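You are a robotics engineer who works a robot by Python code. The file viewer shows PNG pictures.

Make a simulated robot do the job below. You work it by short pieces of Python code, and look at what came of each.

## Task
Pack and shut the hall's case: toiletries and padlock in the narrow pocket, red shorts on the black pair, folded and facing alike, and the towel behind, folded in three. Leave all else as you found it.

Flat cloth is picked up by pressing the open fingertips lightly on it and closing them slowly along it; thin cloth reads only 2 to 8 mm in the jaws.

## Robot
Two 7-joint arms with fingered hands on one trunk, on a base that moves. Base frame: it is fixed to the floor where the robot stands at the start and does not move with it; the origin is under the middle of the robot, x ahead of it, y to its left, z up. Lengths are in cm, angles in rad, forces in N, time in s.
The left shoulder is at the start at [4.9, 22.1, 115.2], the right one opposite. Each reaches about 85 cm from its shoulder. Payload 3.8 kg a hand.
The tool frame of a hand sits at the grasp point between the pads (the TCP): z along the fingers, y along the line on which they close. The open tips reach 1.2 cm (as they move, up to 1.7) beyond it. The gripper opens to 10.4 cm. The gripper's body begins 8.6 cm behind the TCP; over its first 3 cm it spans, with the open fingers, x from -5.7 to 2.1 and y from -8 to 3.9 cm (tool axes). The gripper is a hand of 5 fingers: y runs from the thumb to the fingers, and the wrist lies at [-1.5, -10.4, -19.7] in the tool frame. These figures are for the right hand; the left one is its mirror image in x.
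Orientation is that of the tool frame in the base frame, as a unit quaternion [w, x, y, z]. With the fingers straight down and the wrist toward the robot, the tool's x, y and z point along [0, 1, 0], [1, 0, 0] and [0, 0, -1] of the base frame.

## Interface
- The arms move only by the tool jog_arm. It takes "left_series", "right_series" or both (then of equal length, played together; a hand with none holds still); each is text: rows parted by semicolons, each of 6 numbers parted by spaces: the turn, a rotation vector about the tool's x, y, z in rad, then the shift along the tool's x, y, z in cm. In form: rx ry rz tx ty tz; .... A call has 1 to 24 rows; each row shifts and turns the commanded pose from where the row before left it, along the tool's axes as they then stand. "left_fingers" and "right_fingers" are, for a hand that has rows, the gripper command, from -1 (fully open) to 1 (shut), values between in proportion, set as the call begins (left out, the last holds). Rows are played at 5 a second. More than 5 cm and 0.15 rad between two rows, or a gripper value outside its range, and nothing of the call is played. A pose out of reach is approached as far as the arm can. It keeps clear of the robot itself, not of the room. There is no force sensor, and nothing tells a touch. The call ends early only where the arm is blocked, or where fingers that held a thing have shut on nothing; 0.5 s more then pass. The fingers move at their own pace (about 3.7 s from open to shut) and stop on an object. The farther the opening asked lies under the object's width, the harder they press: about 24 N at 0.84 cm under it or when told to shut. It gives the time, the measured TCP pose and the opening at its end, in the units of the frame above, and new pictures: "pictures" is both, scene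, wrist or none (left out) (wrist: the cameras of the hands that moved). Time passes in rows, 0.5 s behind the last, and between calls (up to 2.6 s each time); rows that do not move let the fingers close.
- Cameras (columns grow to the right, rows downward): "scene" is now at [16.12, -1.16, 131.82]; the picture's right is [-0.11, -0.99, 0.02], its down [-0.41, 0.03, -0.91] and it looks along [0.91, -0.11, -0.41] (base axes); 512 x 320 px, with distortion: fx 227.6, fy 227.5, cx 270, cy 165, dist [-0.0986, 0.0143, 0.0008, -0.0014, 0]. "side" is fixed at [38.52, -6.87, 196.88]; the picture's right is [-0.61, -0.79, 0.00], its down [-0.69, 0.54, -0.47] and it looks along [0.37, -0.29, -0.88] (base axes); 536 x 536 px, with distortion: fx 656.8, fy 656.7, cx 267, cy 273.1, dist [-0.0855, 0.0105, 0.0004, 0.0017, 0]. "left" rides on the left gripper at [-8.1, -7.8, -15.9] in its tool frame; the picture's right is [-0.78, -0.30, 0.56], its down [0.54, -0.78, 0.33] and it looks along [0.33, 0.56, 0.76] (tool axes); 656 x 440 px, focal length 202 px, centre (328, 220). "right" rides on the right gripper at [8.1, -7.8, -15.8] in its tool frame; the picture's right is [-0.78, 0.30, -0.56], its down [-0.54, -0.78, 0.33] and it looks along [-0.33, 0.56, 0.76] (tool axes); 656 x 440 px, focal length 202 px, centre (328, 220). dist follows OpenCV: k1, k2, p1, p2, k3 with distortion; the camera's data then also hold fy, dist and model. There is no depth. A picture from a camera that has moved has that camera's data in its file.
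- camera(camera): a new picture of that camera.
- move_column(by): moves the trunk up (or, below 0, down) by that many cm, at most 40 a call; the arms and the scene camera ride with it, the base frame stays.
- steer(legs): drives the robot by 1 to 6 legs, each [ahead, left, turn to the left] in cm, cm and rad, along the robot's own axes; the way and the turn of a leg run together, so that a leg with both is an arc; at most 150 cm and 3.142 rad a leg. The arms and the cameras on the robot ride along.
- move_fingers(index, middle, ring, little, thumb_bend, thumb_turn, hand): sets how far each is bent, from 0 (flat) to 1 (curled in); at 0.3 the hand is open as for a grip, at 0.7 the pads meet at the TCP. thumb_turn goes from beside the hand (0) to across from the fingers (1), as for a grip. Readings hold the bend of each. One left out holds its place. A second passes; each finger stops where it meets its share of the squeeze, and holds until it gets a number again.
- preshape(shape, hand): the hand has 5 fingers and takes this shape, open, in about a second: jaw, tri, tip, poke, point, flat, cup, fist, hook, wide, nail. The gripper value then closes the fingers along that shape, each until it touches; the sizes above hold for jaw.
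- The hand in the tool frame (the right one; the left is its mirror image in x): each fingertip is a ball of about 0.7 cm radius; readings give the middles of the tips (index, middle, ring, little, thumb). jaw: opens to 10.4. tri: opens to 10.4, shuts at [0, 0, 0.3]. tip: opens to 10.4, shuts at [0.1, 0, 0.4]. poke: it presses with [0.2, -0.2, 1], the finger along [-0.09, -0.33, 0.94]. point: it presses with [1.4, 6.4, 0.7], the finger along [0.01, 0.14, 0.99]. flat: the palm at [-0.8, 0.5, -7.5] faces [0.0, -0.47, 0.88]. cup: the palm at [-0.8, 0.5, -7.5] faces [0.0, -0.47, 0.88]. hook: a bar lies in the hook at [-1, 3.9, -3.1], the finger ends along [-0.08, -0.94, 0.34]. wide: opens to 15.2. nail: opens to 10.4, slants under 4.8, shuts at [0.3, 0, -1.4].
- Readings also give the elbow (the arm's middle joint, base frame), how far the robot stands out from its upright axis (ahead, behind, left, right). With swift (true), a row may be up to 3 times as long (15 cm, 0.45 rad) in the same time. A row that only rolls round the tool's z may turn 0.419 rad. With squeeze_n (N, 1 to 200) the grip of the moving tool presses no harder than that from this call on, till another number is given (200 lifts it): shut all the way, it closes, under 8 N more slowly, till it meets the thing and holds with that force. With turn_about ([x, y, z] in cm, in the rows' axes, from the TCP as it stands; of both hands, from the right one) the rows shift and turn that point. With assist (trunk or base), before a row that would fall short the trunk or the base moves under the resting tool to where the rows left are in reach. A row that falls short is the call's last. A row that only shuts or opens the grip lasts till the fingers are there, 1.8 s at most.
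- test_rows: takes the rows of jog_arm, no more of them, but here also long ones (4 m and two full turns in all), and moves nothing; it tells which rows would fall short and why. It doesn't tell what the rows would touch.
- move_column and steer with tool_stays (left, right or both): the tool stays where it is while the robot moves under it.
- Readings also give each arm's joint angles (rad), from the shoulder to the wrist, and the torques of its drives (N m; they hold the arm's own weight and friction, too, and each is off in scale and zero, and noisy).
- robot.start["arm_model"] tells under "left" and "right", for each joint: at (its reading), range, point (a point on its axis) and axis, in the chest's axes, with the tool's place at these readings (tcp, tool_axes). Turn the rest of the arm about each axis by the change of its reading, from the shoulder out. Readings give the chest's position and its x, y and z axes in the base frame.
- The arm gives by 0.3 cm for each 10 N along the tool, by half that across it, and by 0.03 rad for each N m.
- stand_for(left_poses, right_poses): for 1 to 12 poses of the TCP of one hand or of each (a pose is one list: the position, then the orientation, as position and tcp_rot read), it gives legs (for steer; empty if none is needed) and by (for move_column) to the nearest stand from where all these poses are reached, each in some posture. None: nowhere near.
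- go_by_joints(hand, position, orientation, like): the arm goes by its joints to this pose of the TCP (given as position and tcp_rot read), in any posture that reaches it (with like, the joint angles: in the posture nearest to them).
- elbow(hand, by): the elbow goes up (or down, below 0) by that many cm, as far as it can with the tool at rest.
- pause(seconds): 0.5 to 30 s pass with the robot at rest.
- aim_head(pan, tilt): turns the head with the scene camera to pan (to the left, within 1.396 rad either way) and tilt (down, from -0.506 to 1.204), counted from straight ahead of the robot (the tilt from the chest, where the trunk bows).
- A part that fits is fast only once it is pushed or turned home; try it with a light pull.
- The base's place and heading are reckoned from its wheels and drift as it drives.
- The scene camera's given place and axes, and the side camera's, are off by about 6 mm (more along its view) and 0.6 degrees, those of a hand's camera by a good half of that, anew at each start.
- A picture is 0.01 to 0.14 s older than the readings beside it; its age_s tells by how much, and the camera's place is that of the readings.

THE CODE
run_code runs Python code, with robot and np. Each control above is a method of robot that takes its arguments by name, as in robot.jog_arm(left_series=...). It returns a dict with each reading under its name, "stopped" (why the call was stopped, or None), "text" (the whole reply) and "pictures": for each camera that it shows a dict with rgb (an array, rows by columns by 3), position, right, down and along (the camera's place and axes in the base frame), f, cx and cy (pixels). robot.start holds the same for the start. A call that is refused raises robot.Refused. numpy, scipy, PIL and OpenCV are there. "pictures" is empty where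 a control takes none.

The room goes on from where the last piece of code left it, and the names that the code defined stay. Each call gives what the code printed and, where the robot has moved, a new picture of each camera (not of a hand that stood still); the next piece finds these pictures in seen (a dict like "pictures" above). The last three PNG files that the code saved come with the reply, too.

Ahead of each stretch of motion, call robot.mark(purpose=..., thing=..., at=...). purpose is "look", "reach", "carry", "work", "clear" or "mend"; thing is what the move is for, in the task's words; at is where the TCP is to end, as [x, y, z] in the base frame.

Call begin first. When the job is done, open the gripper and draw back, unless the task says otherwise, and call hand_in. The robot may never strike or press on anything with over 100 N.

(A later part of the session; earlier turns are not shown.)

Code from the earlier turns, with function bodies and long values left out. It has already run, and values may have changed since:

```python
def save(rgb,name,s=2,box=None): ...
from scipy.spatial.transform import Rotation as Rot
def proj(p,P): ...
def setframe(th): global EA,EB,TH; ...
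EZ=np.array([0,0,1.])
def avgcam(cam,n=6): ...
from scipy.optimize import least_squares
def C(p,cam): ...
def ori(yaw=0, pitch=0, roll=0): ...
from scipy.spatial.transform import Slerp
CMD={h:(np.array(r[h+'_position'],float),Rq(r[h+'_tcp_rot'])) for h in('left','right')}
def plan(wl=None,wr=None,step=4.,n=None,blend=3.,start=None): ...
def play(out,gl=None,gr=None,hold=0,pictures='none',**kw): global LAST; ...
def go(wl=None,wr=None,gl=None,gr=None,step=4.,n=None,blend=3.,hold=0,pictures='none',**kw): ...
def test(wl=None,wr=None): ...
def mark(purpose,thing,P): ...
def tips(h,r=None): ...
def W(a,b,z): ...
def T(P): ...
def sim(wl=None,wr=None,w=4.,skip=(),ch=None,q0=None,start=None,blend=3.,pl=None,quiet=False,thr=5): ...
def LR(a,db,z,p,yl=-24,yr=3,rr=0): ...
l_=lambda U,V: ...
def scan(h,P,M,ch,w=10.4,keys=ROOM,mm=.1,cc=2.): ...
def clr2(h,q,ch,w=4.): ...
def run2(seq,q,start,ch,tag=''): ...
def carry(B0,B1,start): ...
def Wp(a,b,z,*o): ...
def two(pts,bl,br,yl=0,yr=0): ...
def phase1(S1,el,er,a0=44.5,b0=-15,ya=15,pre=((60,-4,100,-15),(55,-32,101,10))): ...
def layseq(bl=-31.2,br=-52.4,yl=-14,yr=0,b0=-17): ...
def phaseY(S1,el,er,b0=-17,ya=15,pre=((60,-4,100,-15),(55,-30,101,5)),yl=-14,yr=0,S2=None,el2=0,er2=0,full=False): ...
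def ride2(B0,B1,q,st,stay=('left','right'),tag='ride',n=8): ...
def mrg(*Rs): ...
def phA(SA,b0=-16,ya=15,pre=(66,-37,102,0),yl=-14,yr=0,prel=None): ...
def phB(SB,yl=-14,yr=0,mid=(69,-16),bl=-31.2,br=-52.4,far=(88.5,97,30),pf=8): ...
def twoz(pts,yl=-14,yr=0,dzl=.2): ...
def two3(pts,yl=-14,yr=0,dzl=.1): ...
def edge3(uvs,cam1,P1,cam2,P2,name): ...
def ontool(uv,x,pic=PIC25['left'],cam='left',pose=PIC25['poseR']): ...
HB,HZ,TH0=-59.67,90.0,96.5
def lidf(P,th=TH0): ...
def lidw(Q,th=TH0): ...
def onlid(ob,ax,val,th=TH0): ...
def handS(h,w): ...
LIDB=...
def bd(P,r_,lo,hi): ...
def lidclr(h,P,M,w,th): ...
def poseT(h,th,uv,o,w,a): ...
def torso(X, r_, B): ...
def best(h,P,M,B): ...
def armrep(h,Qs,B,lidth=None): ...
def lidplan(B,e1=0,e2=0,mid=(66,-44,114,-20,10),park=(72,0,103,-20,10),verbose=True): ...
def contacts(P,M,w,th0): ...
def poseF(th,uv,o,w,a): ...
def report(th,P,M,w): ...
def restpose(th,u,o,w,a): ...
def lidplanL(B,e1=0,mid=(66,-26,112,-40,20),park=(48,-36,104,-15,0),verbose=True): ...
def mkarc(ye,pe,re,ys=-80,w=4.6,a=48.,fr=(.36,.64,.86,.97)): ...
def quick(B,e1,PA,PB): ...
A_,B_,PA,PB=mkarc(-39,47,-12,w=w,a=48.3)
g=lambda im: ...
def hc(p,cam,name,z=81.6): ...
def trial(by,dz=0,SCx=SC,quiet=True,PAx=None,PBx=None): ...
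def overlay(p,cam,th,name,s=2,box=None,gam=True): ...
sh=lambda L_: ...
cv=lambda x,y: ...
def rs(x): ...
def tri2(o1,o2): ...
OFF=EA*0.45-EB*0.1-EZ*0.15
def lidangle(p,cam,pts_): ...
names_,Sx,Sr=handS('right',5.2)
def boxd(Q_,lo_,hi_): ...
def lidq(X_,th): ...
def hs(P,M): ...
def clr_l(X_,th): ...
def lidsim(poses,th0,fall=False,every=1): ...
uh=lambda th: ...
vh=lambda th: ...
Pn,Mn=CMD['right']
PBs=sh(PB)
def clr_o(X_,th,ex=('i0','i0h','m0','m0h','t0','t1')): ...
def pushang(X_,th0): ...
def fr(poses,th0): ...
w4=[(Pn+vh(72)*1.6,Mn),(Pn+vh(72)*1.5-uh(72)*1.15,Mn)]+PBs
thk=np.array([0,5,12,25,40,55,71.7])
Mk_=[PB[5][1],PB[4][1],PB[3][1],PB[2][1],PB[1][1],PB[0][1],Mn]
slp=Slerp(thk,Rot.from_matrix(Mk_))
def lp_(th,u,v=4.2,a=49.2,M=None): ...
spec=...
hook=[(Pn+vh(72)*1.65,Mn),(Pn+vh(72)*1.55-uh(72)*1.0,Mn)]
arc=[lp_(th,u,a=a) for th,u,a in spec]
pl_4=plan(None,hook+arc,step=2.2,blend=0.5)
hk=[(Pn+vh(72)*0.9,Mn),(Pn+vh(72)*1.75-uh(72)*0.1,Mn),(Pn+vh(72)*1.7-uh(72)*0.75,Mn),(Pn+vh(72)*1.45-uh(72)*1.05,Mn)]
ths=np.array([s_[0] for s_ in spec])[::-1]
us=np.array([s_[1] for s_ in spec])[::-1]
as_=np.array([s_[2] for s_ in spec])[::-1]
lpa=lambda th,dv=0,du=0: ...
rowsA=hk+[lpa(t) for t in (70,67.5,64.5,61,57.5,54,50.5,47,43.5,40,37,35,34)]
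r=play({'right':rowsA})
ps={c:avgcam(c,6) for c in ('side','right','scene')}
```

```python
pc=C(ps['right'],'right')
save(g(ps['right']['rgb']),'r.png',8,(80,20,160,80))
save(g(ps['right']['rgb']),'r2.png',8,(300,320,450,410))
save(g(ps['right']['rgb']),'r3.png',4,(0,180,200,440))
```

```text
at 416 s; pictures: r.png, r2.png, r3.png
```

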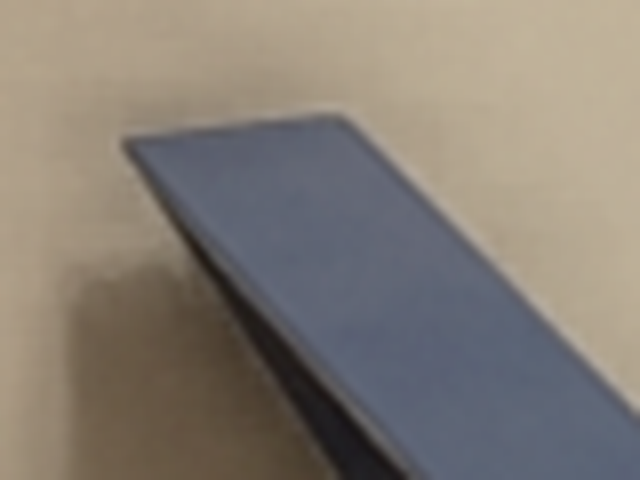

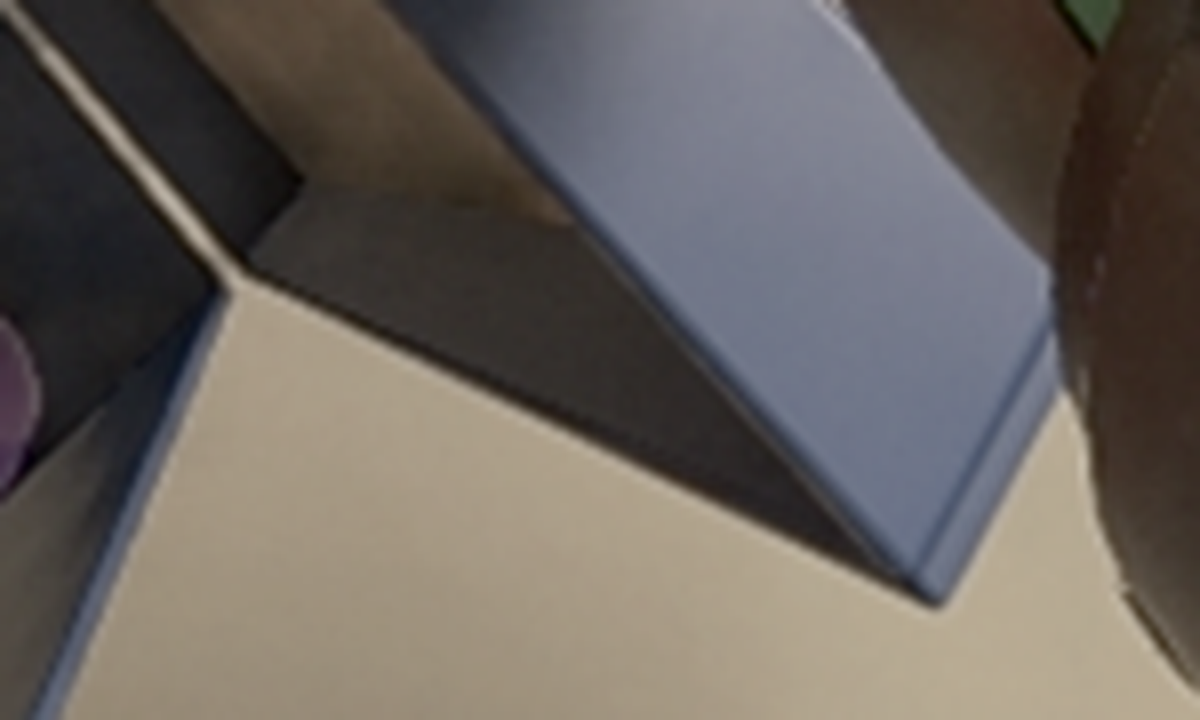

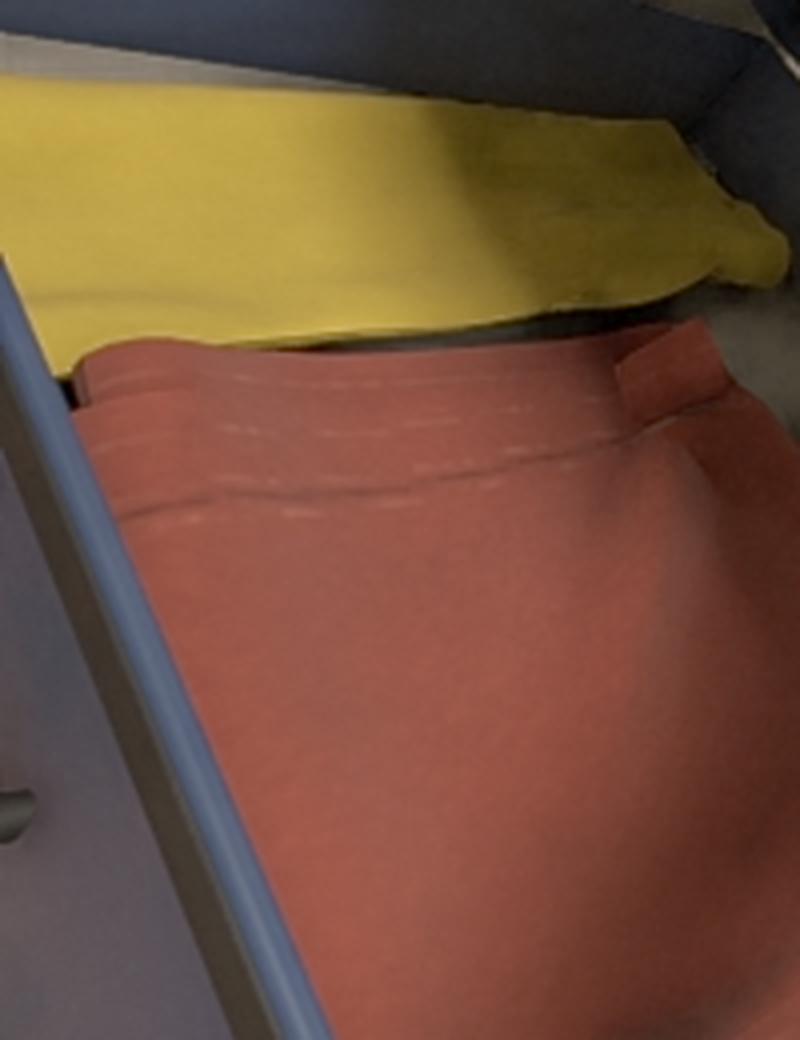

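```python
c8=lambda x,y,x0,y0,s=8:(x0+(x+.5)/s-.5,y0+(y+.5)/s-.5)
O_=[((93.15,35.4,0),c8(121,140,80,20)),((93.15,35.4,3.5),c8(345,112,80,20)),((35.4,35.4,0),c8(940,610,300,320)),((35.4,0,0),c8(245,270,300,320)),((51.5,37.35,2.15),cv(358,428))]
def rs(x):
    off=EA*x[0]+EB*x[1]+EZ*x[2]
    o_=[np.array(proj(pc,W(*lidw(np.array(Q_,float),x[3]))+off)).ravel()[:2]-uv_ for Q_,uv_ in O_]
    o_.append(np.array(proj(pc,W(35.4,-59.6,89.5)+off)).ravel()[:2]-c8(232,292,300,320))
    return np.concatenate(o_)
s_=least_squares(rs,[0,0,0,33]); print(s_.x.round(2),s_.fun.round(1))
X_=np.array([T(x) for x in tips('right')])-s_.x[:3]
print(lidq(X_,s_.x[3]).round(2))
rowsB=[lpa(t) for t in (32.5,29.5,26,22.5,19,15.5,12.5,10,8,6.5,5,3.7,2.5,1.4,0.5,0)]
lidsim([CMD['right']]+rowsB,32.8,fall=True)
```

```text
[ 0.41 -0.08  0.09 32.31] [ 3.2 -1.8  3.2 -1.6 -1.7  2.8 -0.2  0.5 -1.7 -1.2 -0.2 -0.6]
[[50.04 34.08  4.98]
 [48.84 33.55  5.68]
 [43.47 38.44  4.29]
 [42.43 38.61  4.78]
 [46.23 34.27 -0.55]]
0 th 32.8 -0.02 front t01 idx [34.5  4.9] mid [33.7  5.6] thumb [34.6 -0.6] case 18.0 
1 th 31.4 0.00 front t01 idx [34.4  4.9] mid [33.6  5.6] thumb [34.6 -0.7] case 17.2 
2 th 28.5 0.01 front t01 idx [34.3  4.8] mid [33.4  5.5] thumb [34.6 -0.7] case 15.7 
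3 th 25.2 -0.01 front t01 idx [34.1  4.7] mid [33.2  5.3] thumb [34.6 -0.7] case 13.9 
4 th 21.8 -0.01 front t01 idx [34.   4.6] mid [33.1  5.2] thumb [34.8 -0.8] case 12.0 
5 th 18.5 -0.02 front t01 idx [34.   4.5] mid [33.   5.1] thumb [34.9 -0.8] case 10.1 
6 th 15.1 -0.00 front t01 idx [34.   4.4] mid [32.9  5. ] thumb [35.2 -0.8] case 8.2 
7 th 12.1 0.00 front t00 idx [34.   4.4] mid [32.9  4.9] thumb [35.4 -0.7] case 6.5 
8 th 9.7 0.01 front t00 idx [34.1  4.4] mid [33.   4.8] thumb [35.6 -0.7] case 5.1 
9 th 7.5 -0.01 front t00 idx [34.1  4.5] mid [33.   4.9] thumb [35.9 -0.5] case 4.0 
10 th 5.7 -0.01 front t00 idx [34.2  4.6] mid [33.  5.] thumb [36.  -0.3] case 3.1 
11 th 3.6 0.00 tab t10 idx [34.2  5. ] mid [33.1  5.4] thumb [36.3  0.2] case 2.3 
12 th 2.3 0.00 tab t02 idx [34.3  5. ] mid [33.2  5.3] thumb [36.5  0.2] case 1.7 
13 th 1.1 -0.00 tab t02 idx [34.4  5. ] mid [33.2  5.3] thumb [36.7  0.3] case 1.2 
14 th -0.1 0.00 tab t02 idx [34.5  5.1] mid [33.3  5.3] thumb [36.8  0.3] case 0.9 
15 th -0.8 0.12 tab t02 idx [34.6  5. ] mid [33.4  5.2] thumb [37.   0.3] case 0.9 
16 th -0.8 0.40 tab t02 idx [34.6  4.7] mid [33.5  4.9] thumb [37. -0.] case 0.9
at 416 s; pictures: none, as the robot has not moved
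```

```python
rowsB=[lpa(t) for t in (32.5,29.5,26,22.5,19,15.5,12.5,10,8,6.5,5.2,4,2.9,1.9,1.0)]+[lpa(0,dv=0.25)]
mark('work','lid of the case',rowsB[-1][0])
r=play({'right':rowsB})
ps={c:avgcam(c,6) for c in ('side','right','scene','left')}
save(g(ps['right']['rgb']),'r.png',2)
save(g(ps['left']['rgb']),'l.png',5,(420,0,656,260))
save(g(ps['scene']['rgb']),'sc.png',5,(180,50,420,260))
print(r['right_bend'],r['right_grip_width'],r['right_fingertips'])
```

```text
t 421.0 stopped None
  right tcp [ 48.5  -24.11  92.2 ] err [-0.01 -0.1  -0.05] 0.006 w 5.18 elbow [ 24.72 -32.66 118.49] q [ 1.87 -0.02 -2.23  1.79  0.54 -1.97  2.24] tq [18.24  0.5   5.29 -1.77 -1.17 -0.92 -0.1 ]
[0.5, 0.5, 0.95, 0.96, 0.5, 1.0] 5.18 [[0.77, 3.25, 0.42], [-0.71, 3.35, 0.33], [-2.57, -0.68, -5.58], [-3.55, -0.74, -6.21], [-0.08, -3.41, 0.32]]
at 434 s; pictures: scene, right, side, r.png, l.png, sc.png
```

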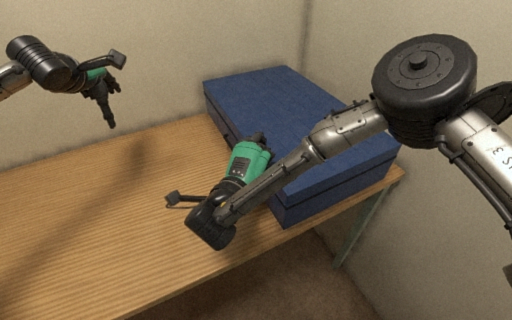

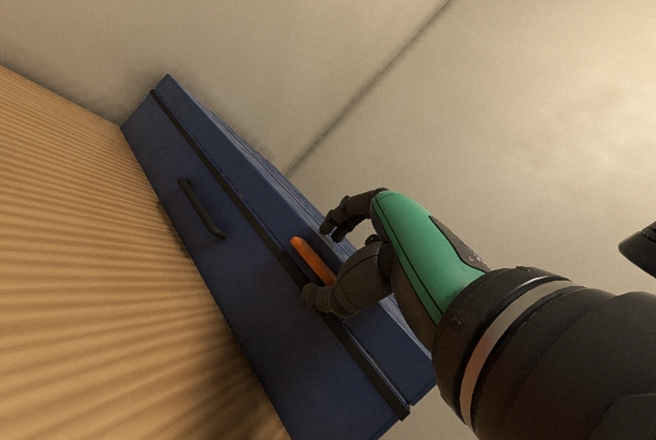

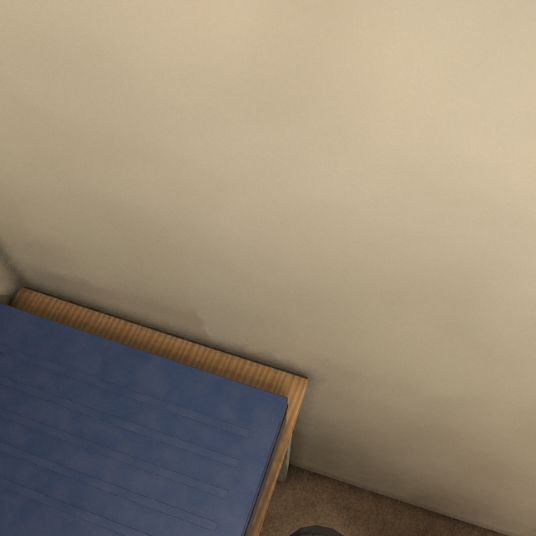

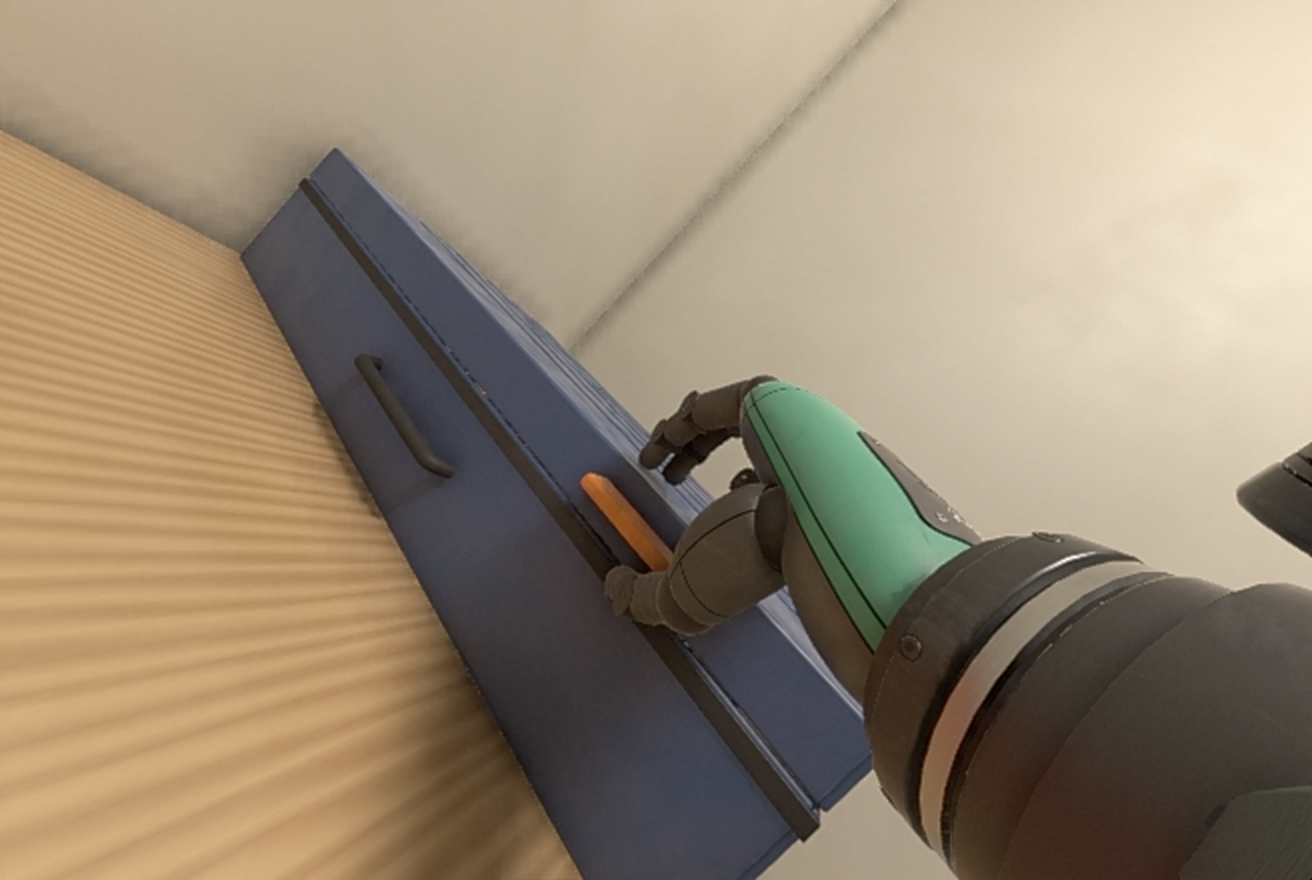

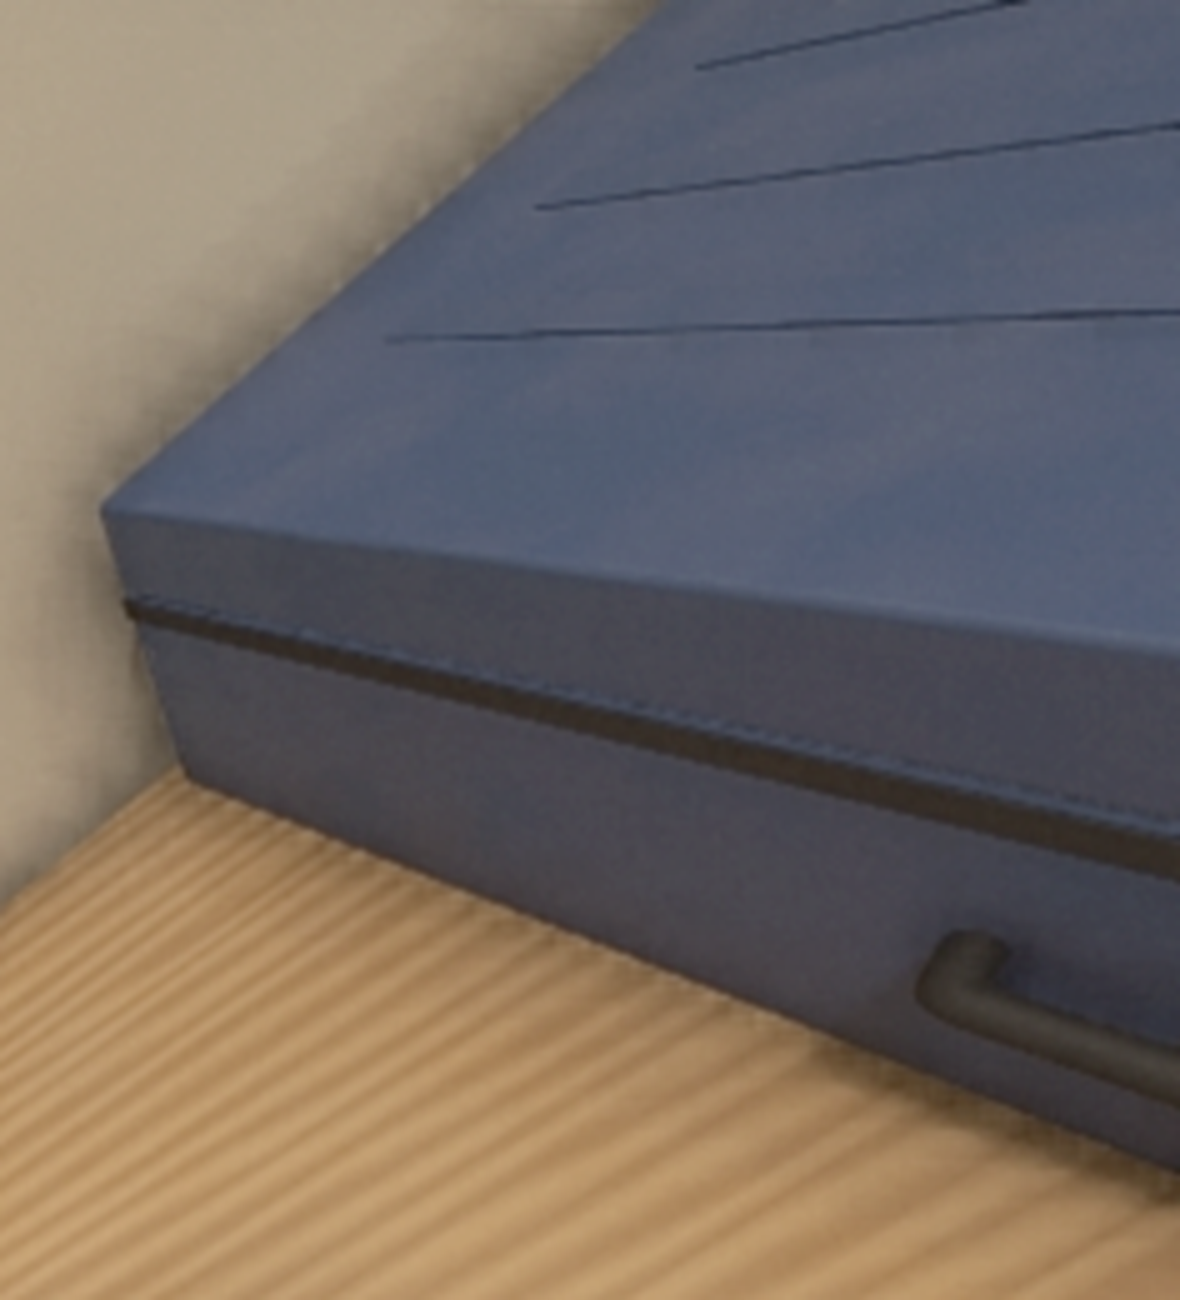

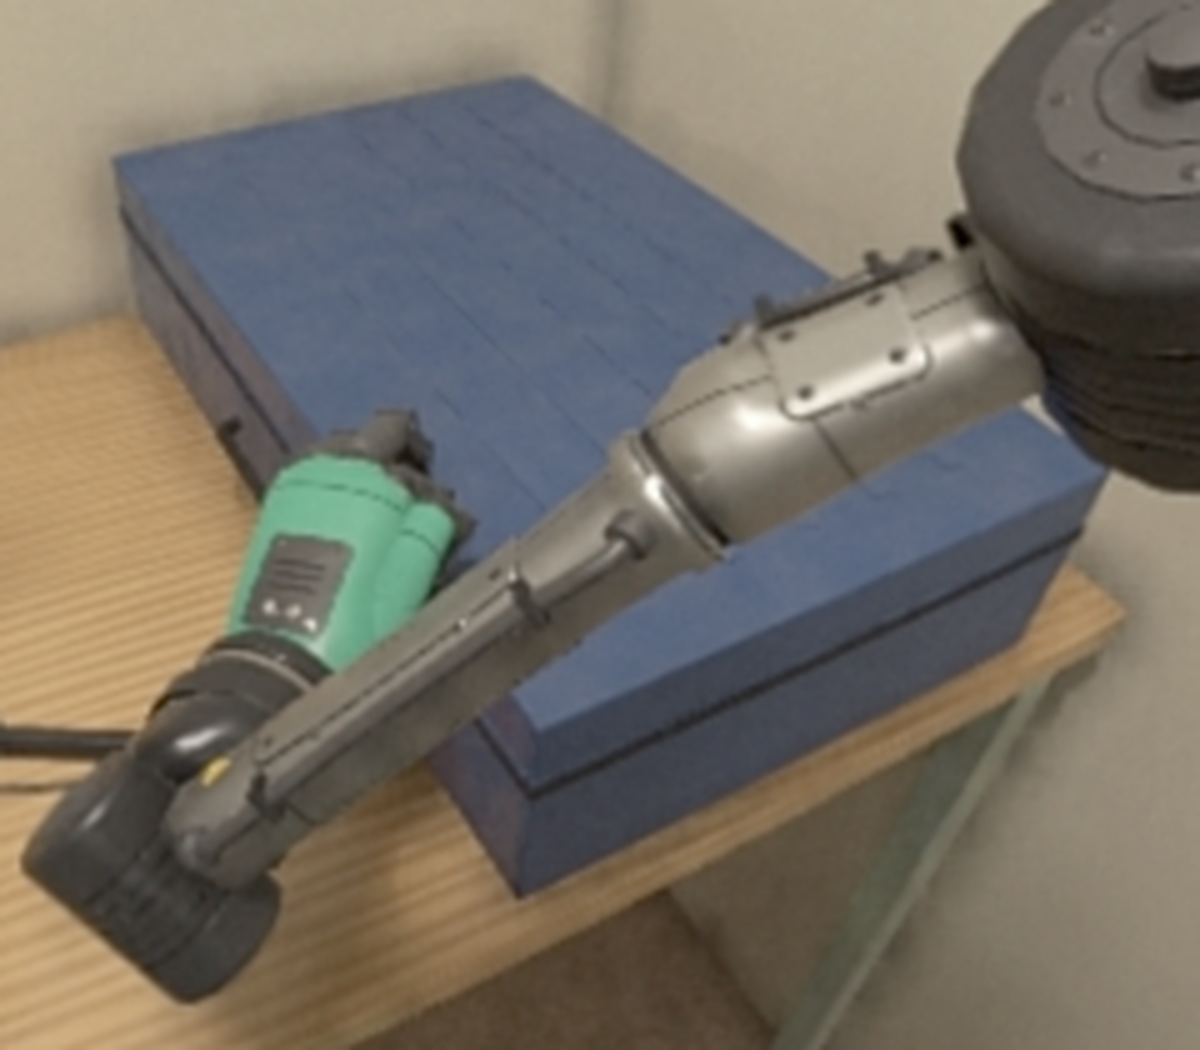

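```python
Pe,Me=CMD['right']
wr=[(Pe+EB*5.5+EZ*0.3,Me),Wp(45,-11,102,-22,42,-6)]
pl_5=plan(None,wr,step=3.0,blend=2.0)
o=sim(pl=pl_5,w=8,thr=6)
for P,M in pl_5['right']:
    for w_ in (5.2,10.4):
        n_,S_,R_=handS('right',w_); X_=np.array([T(x) for x in (P-OFF)+S_@M.T]); Q_=lidq(X_,-0.4)
        print('%.1f'%min((boxd(Q_,*LIDB[k])-R_).min() for k in LIDB),end=' ')
    print(T(P).round(1))
test(None,wr)
```

```text
right n 8 margin -0.02 j6@2 end q [ 2.07 -0.02 -1.94  2.09  0.58 -1.9   2.11] elbow [ 23.61 -31.77 124.87] {'caseL': (2.7, 'tip', 0), 'div': (4.6, 'tip', 0)}
arm-arm (9.8, 'sh', 'wr', 7)
0.7 2.5 [ 48.5 -22.6  92.3]
1.9 3.0 [ 48.5 -20.1  92.5]
4.0 4.9 [ 48.2 -17.8  93.5]
6.6 7.5 [ 47.4 -16.1  95.5]
8.8 9.3 [ 46.6 -14.5  97.6]
11.1 11.4 [ 45.9 -12.9  99.7]
12.9 13.0 [ 45.3 -11.6 101.2]
13.8 13.9 [ 45. -11. 102.]
every row is in reach
right fingertips at the last pose, as now bent (base frame): [[46.0, 17.4, 103.8], [46.2, 15.8, 103.9], [39.5, 13.3, 105.8], [39.2, 12.2, 106.2], [41.2, 15.5, 99.4]]
at 436 s; pictures: scene, side
```

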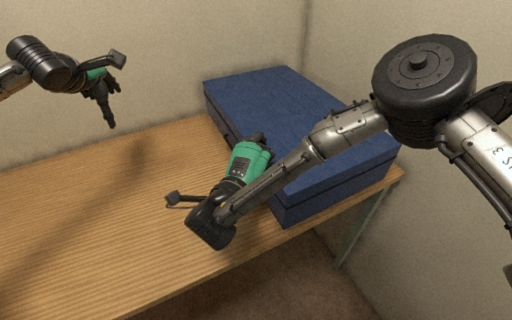

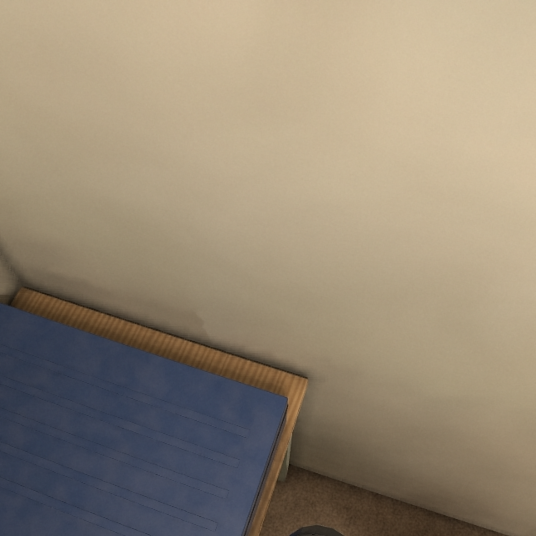

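```python
wr=[(Pe+EB*5.5+EZ*0.3,ori(-34,46,-10)),Wp(48,-10,105,-14,38,-2)]
o=sim(None,wr,w=8,thr=6,blend=2.0)
mark('clear','lid of the case',wr[-1][0])
r=go(None,wr,gr=-1,step=3.0,blend=2.0)
ps={c:avgcam(c,6) for c in ('side','right','scene','left')}
save(g(ps['right']['rgb']),'r.png',2)
overlay(ps['scene'],'scene',-0.3,'sc.png',3)
save(g(ps['left']['rgb']),'l.png',2)
print(r['right_grip_width'],r['left_grip_width'])
```

```text
right n 10 margin 0.04 j6@0 end q [ 2.15  0.12 -1.9   2.1   0.58 -1.59  2.  ] elbow [ 21.29 -35.3  127.27] {'caseL': (2.5, 'tip', 0), 'div': (4.4, 'tip', 0)}
arm-arm (8.7, 'cam', 'fing', 9)
t 439.5 stopped None
  right tcp [ 48.02 -10.11 104.97] err [ 0.02 -0.11 -0.03] 0.002 w 10.18 elbow [ 21.9  -36.68 124.3 ] q [ 2.04  0.16 -1.83  2.1   0.5  -1.64  1.91] tq [17.03  2.8   6.46 -1.92 -1.61 -0.44 -0.05]
10.18 9.65
at 452 s; pictures: scene, right, side, r.png, sc.png, l.png
```

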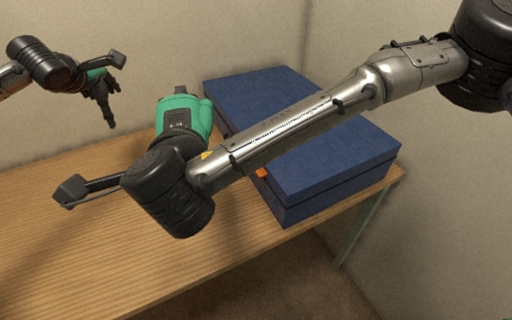

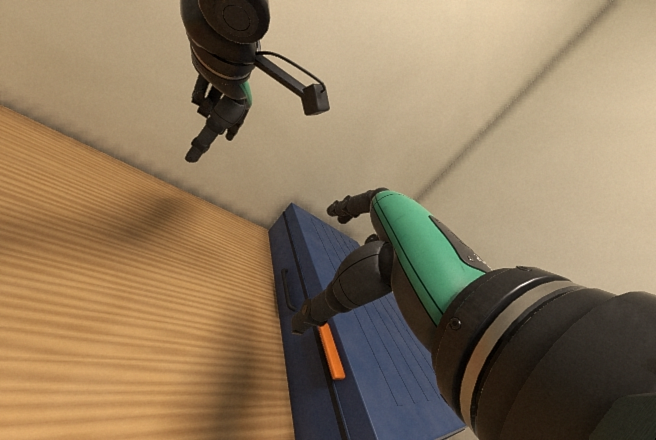

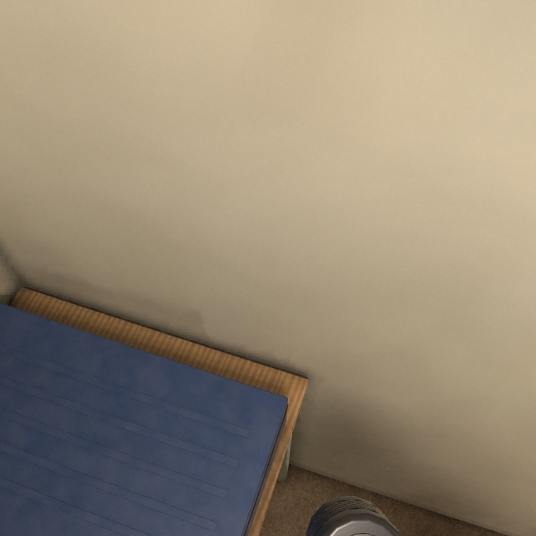

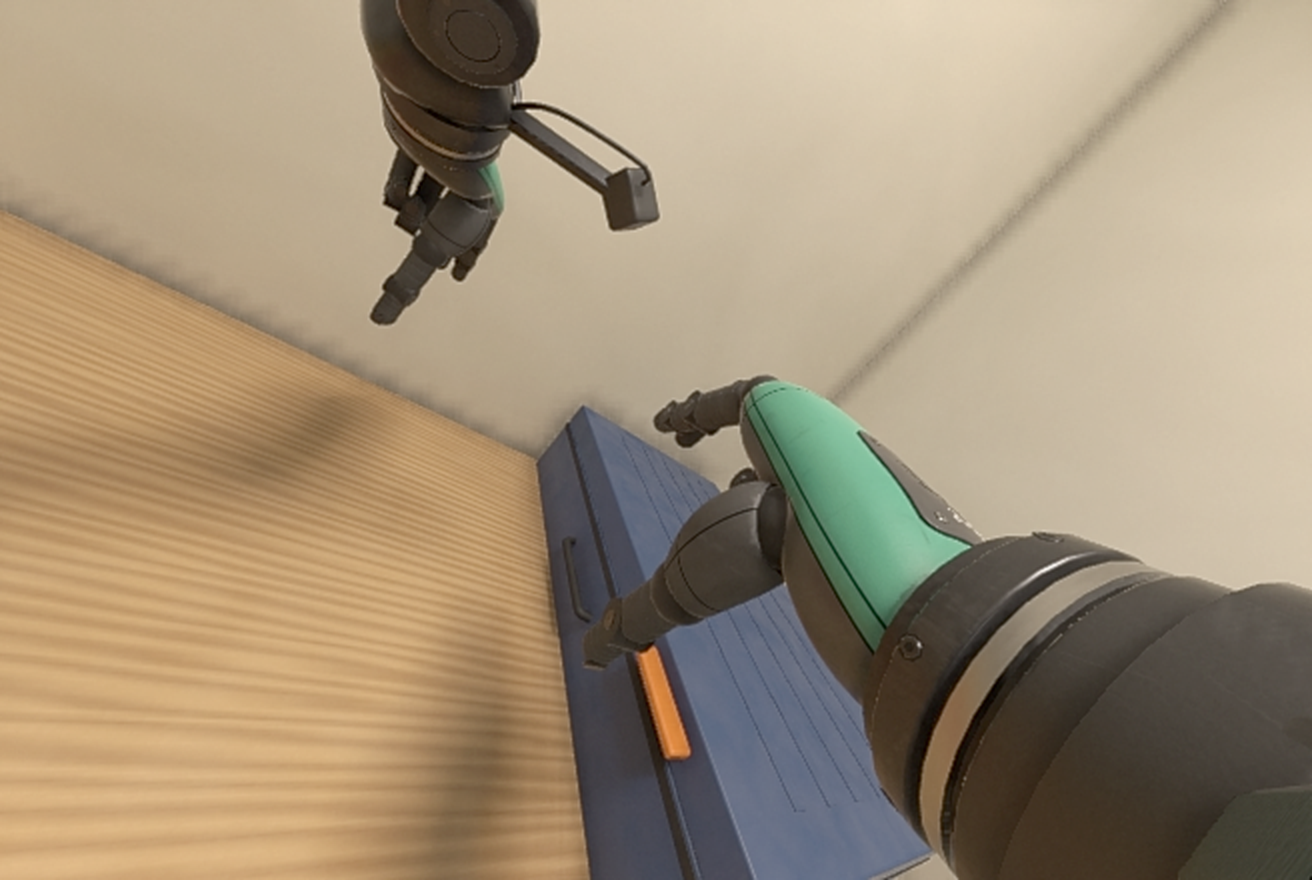

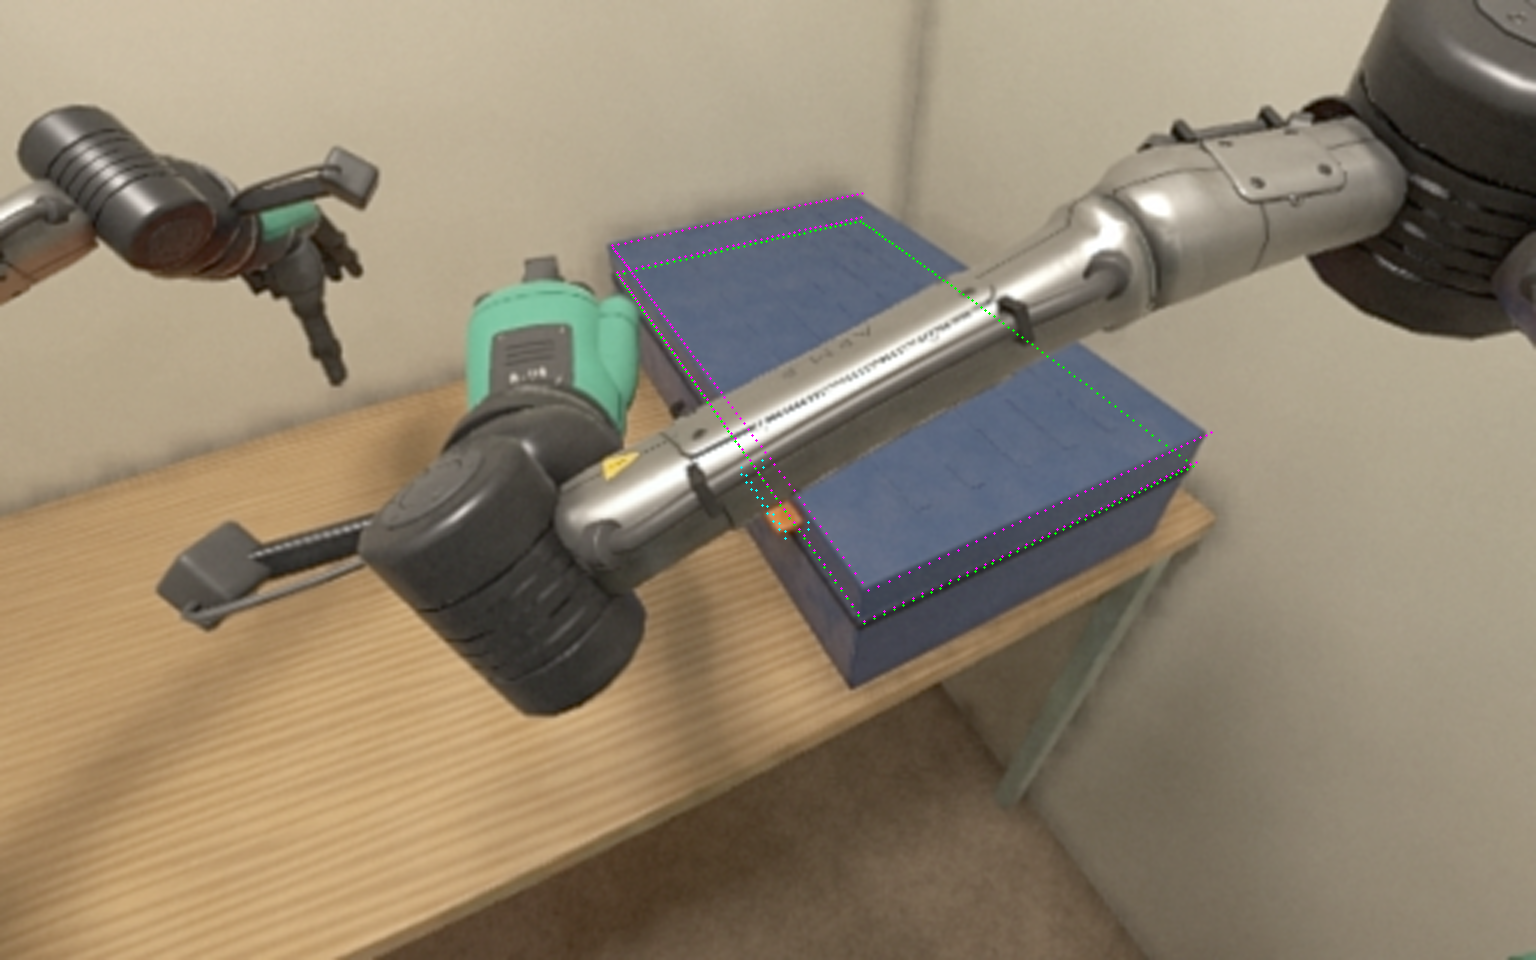

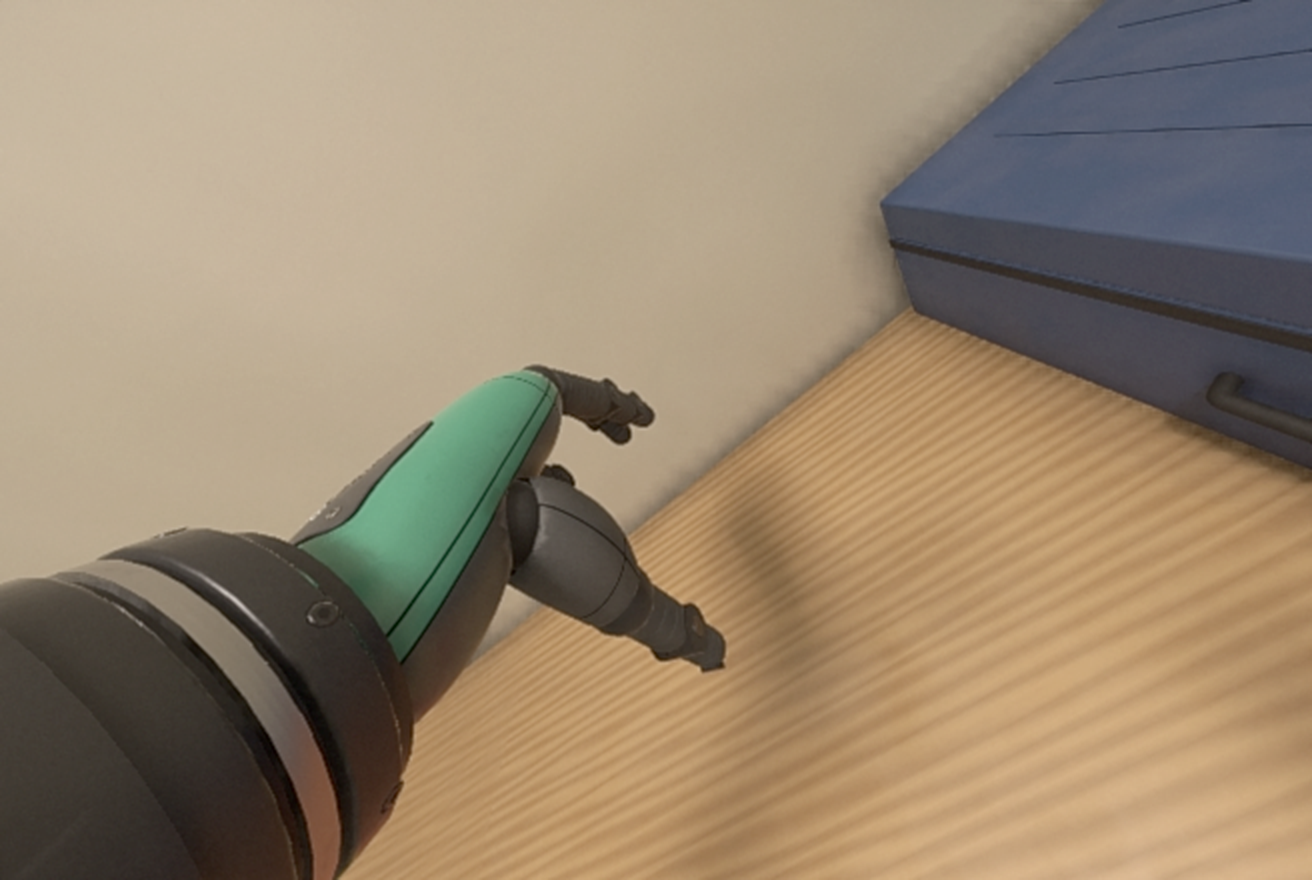

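Request:
hand_in()

```text
Handed in.
```

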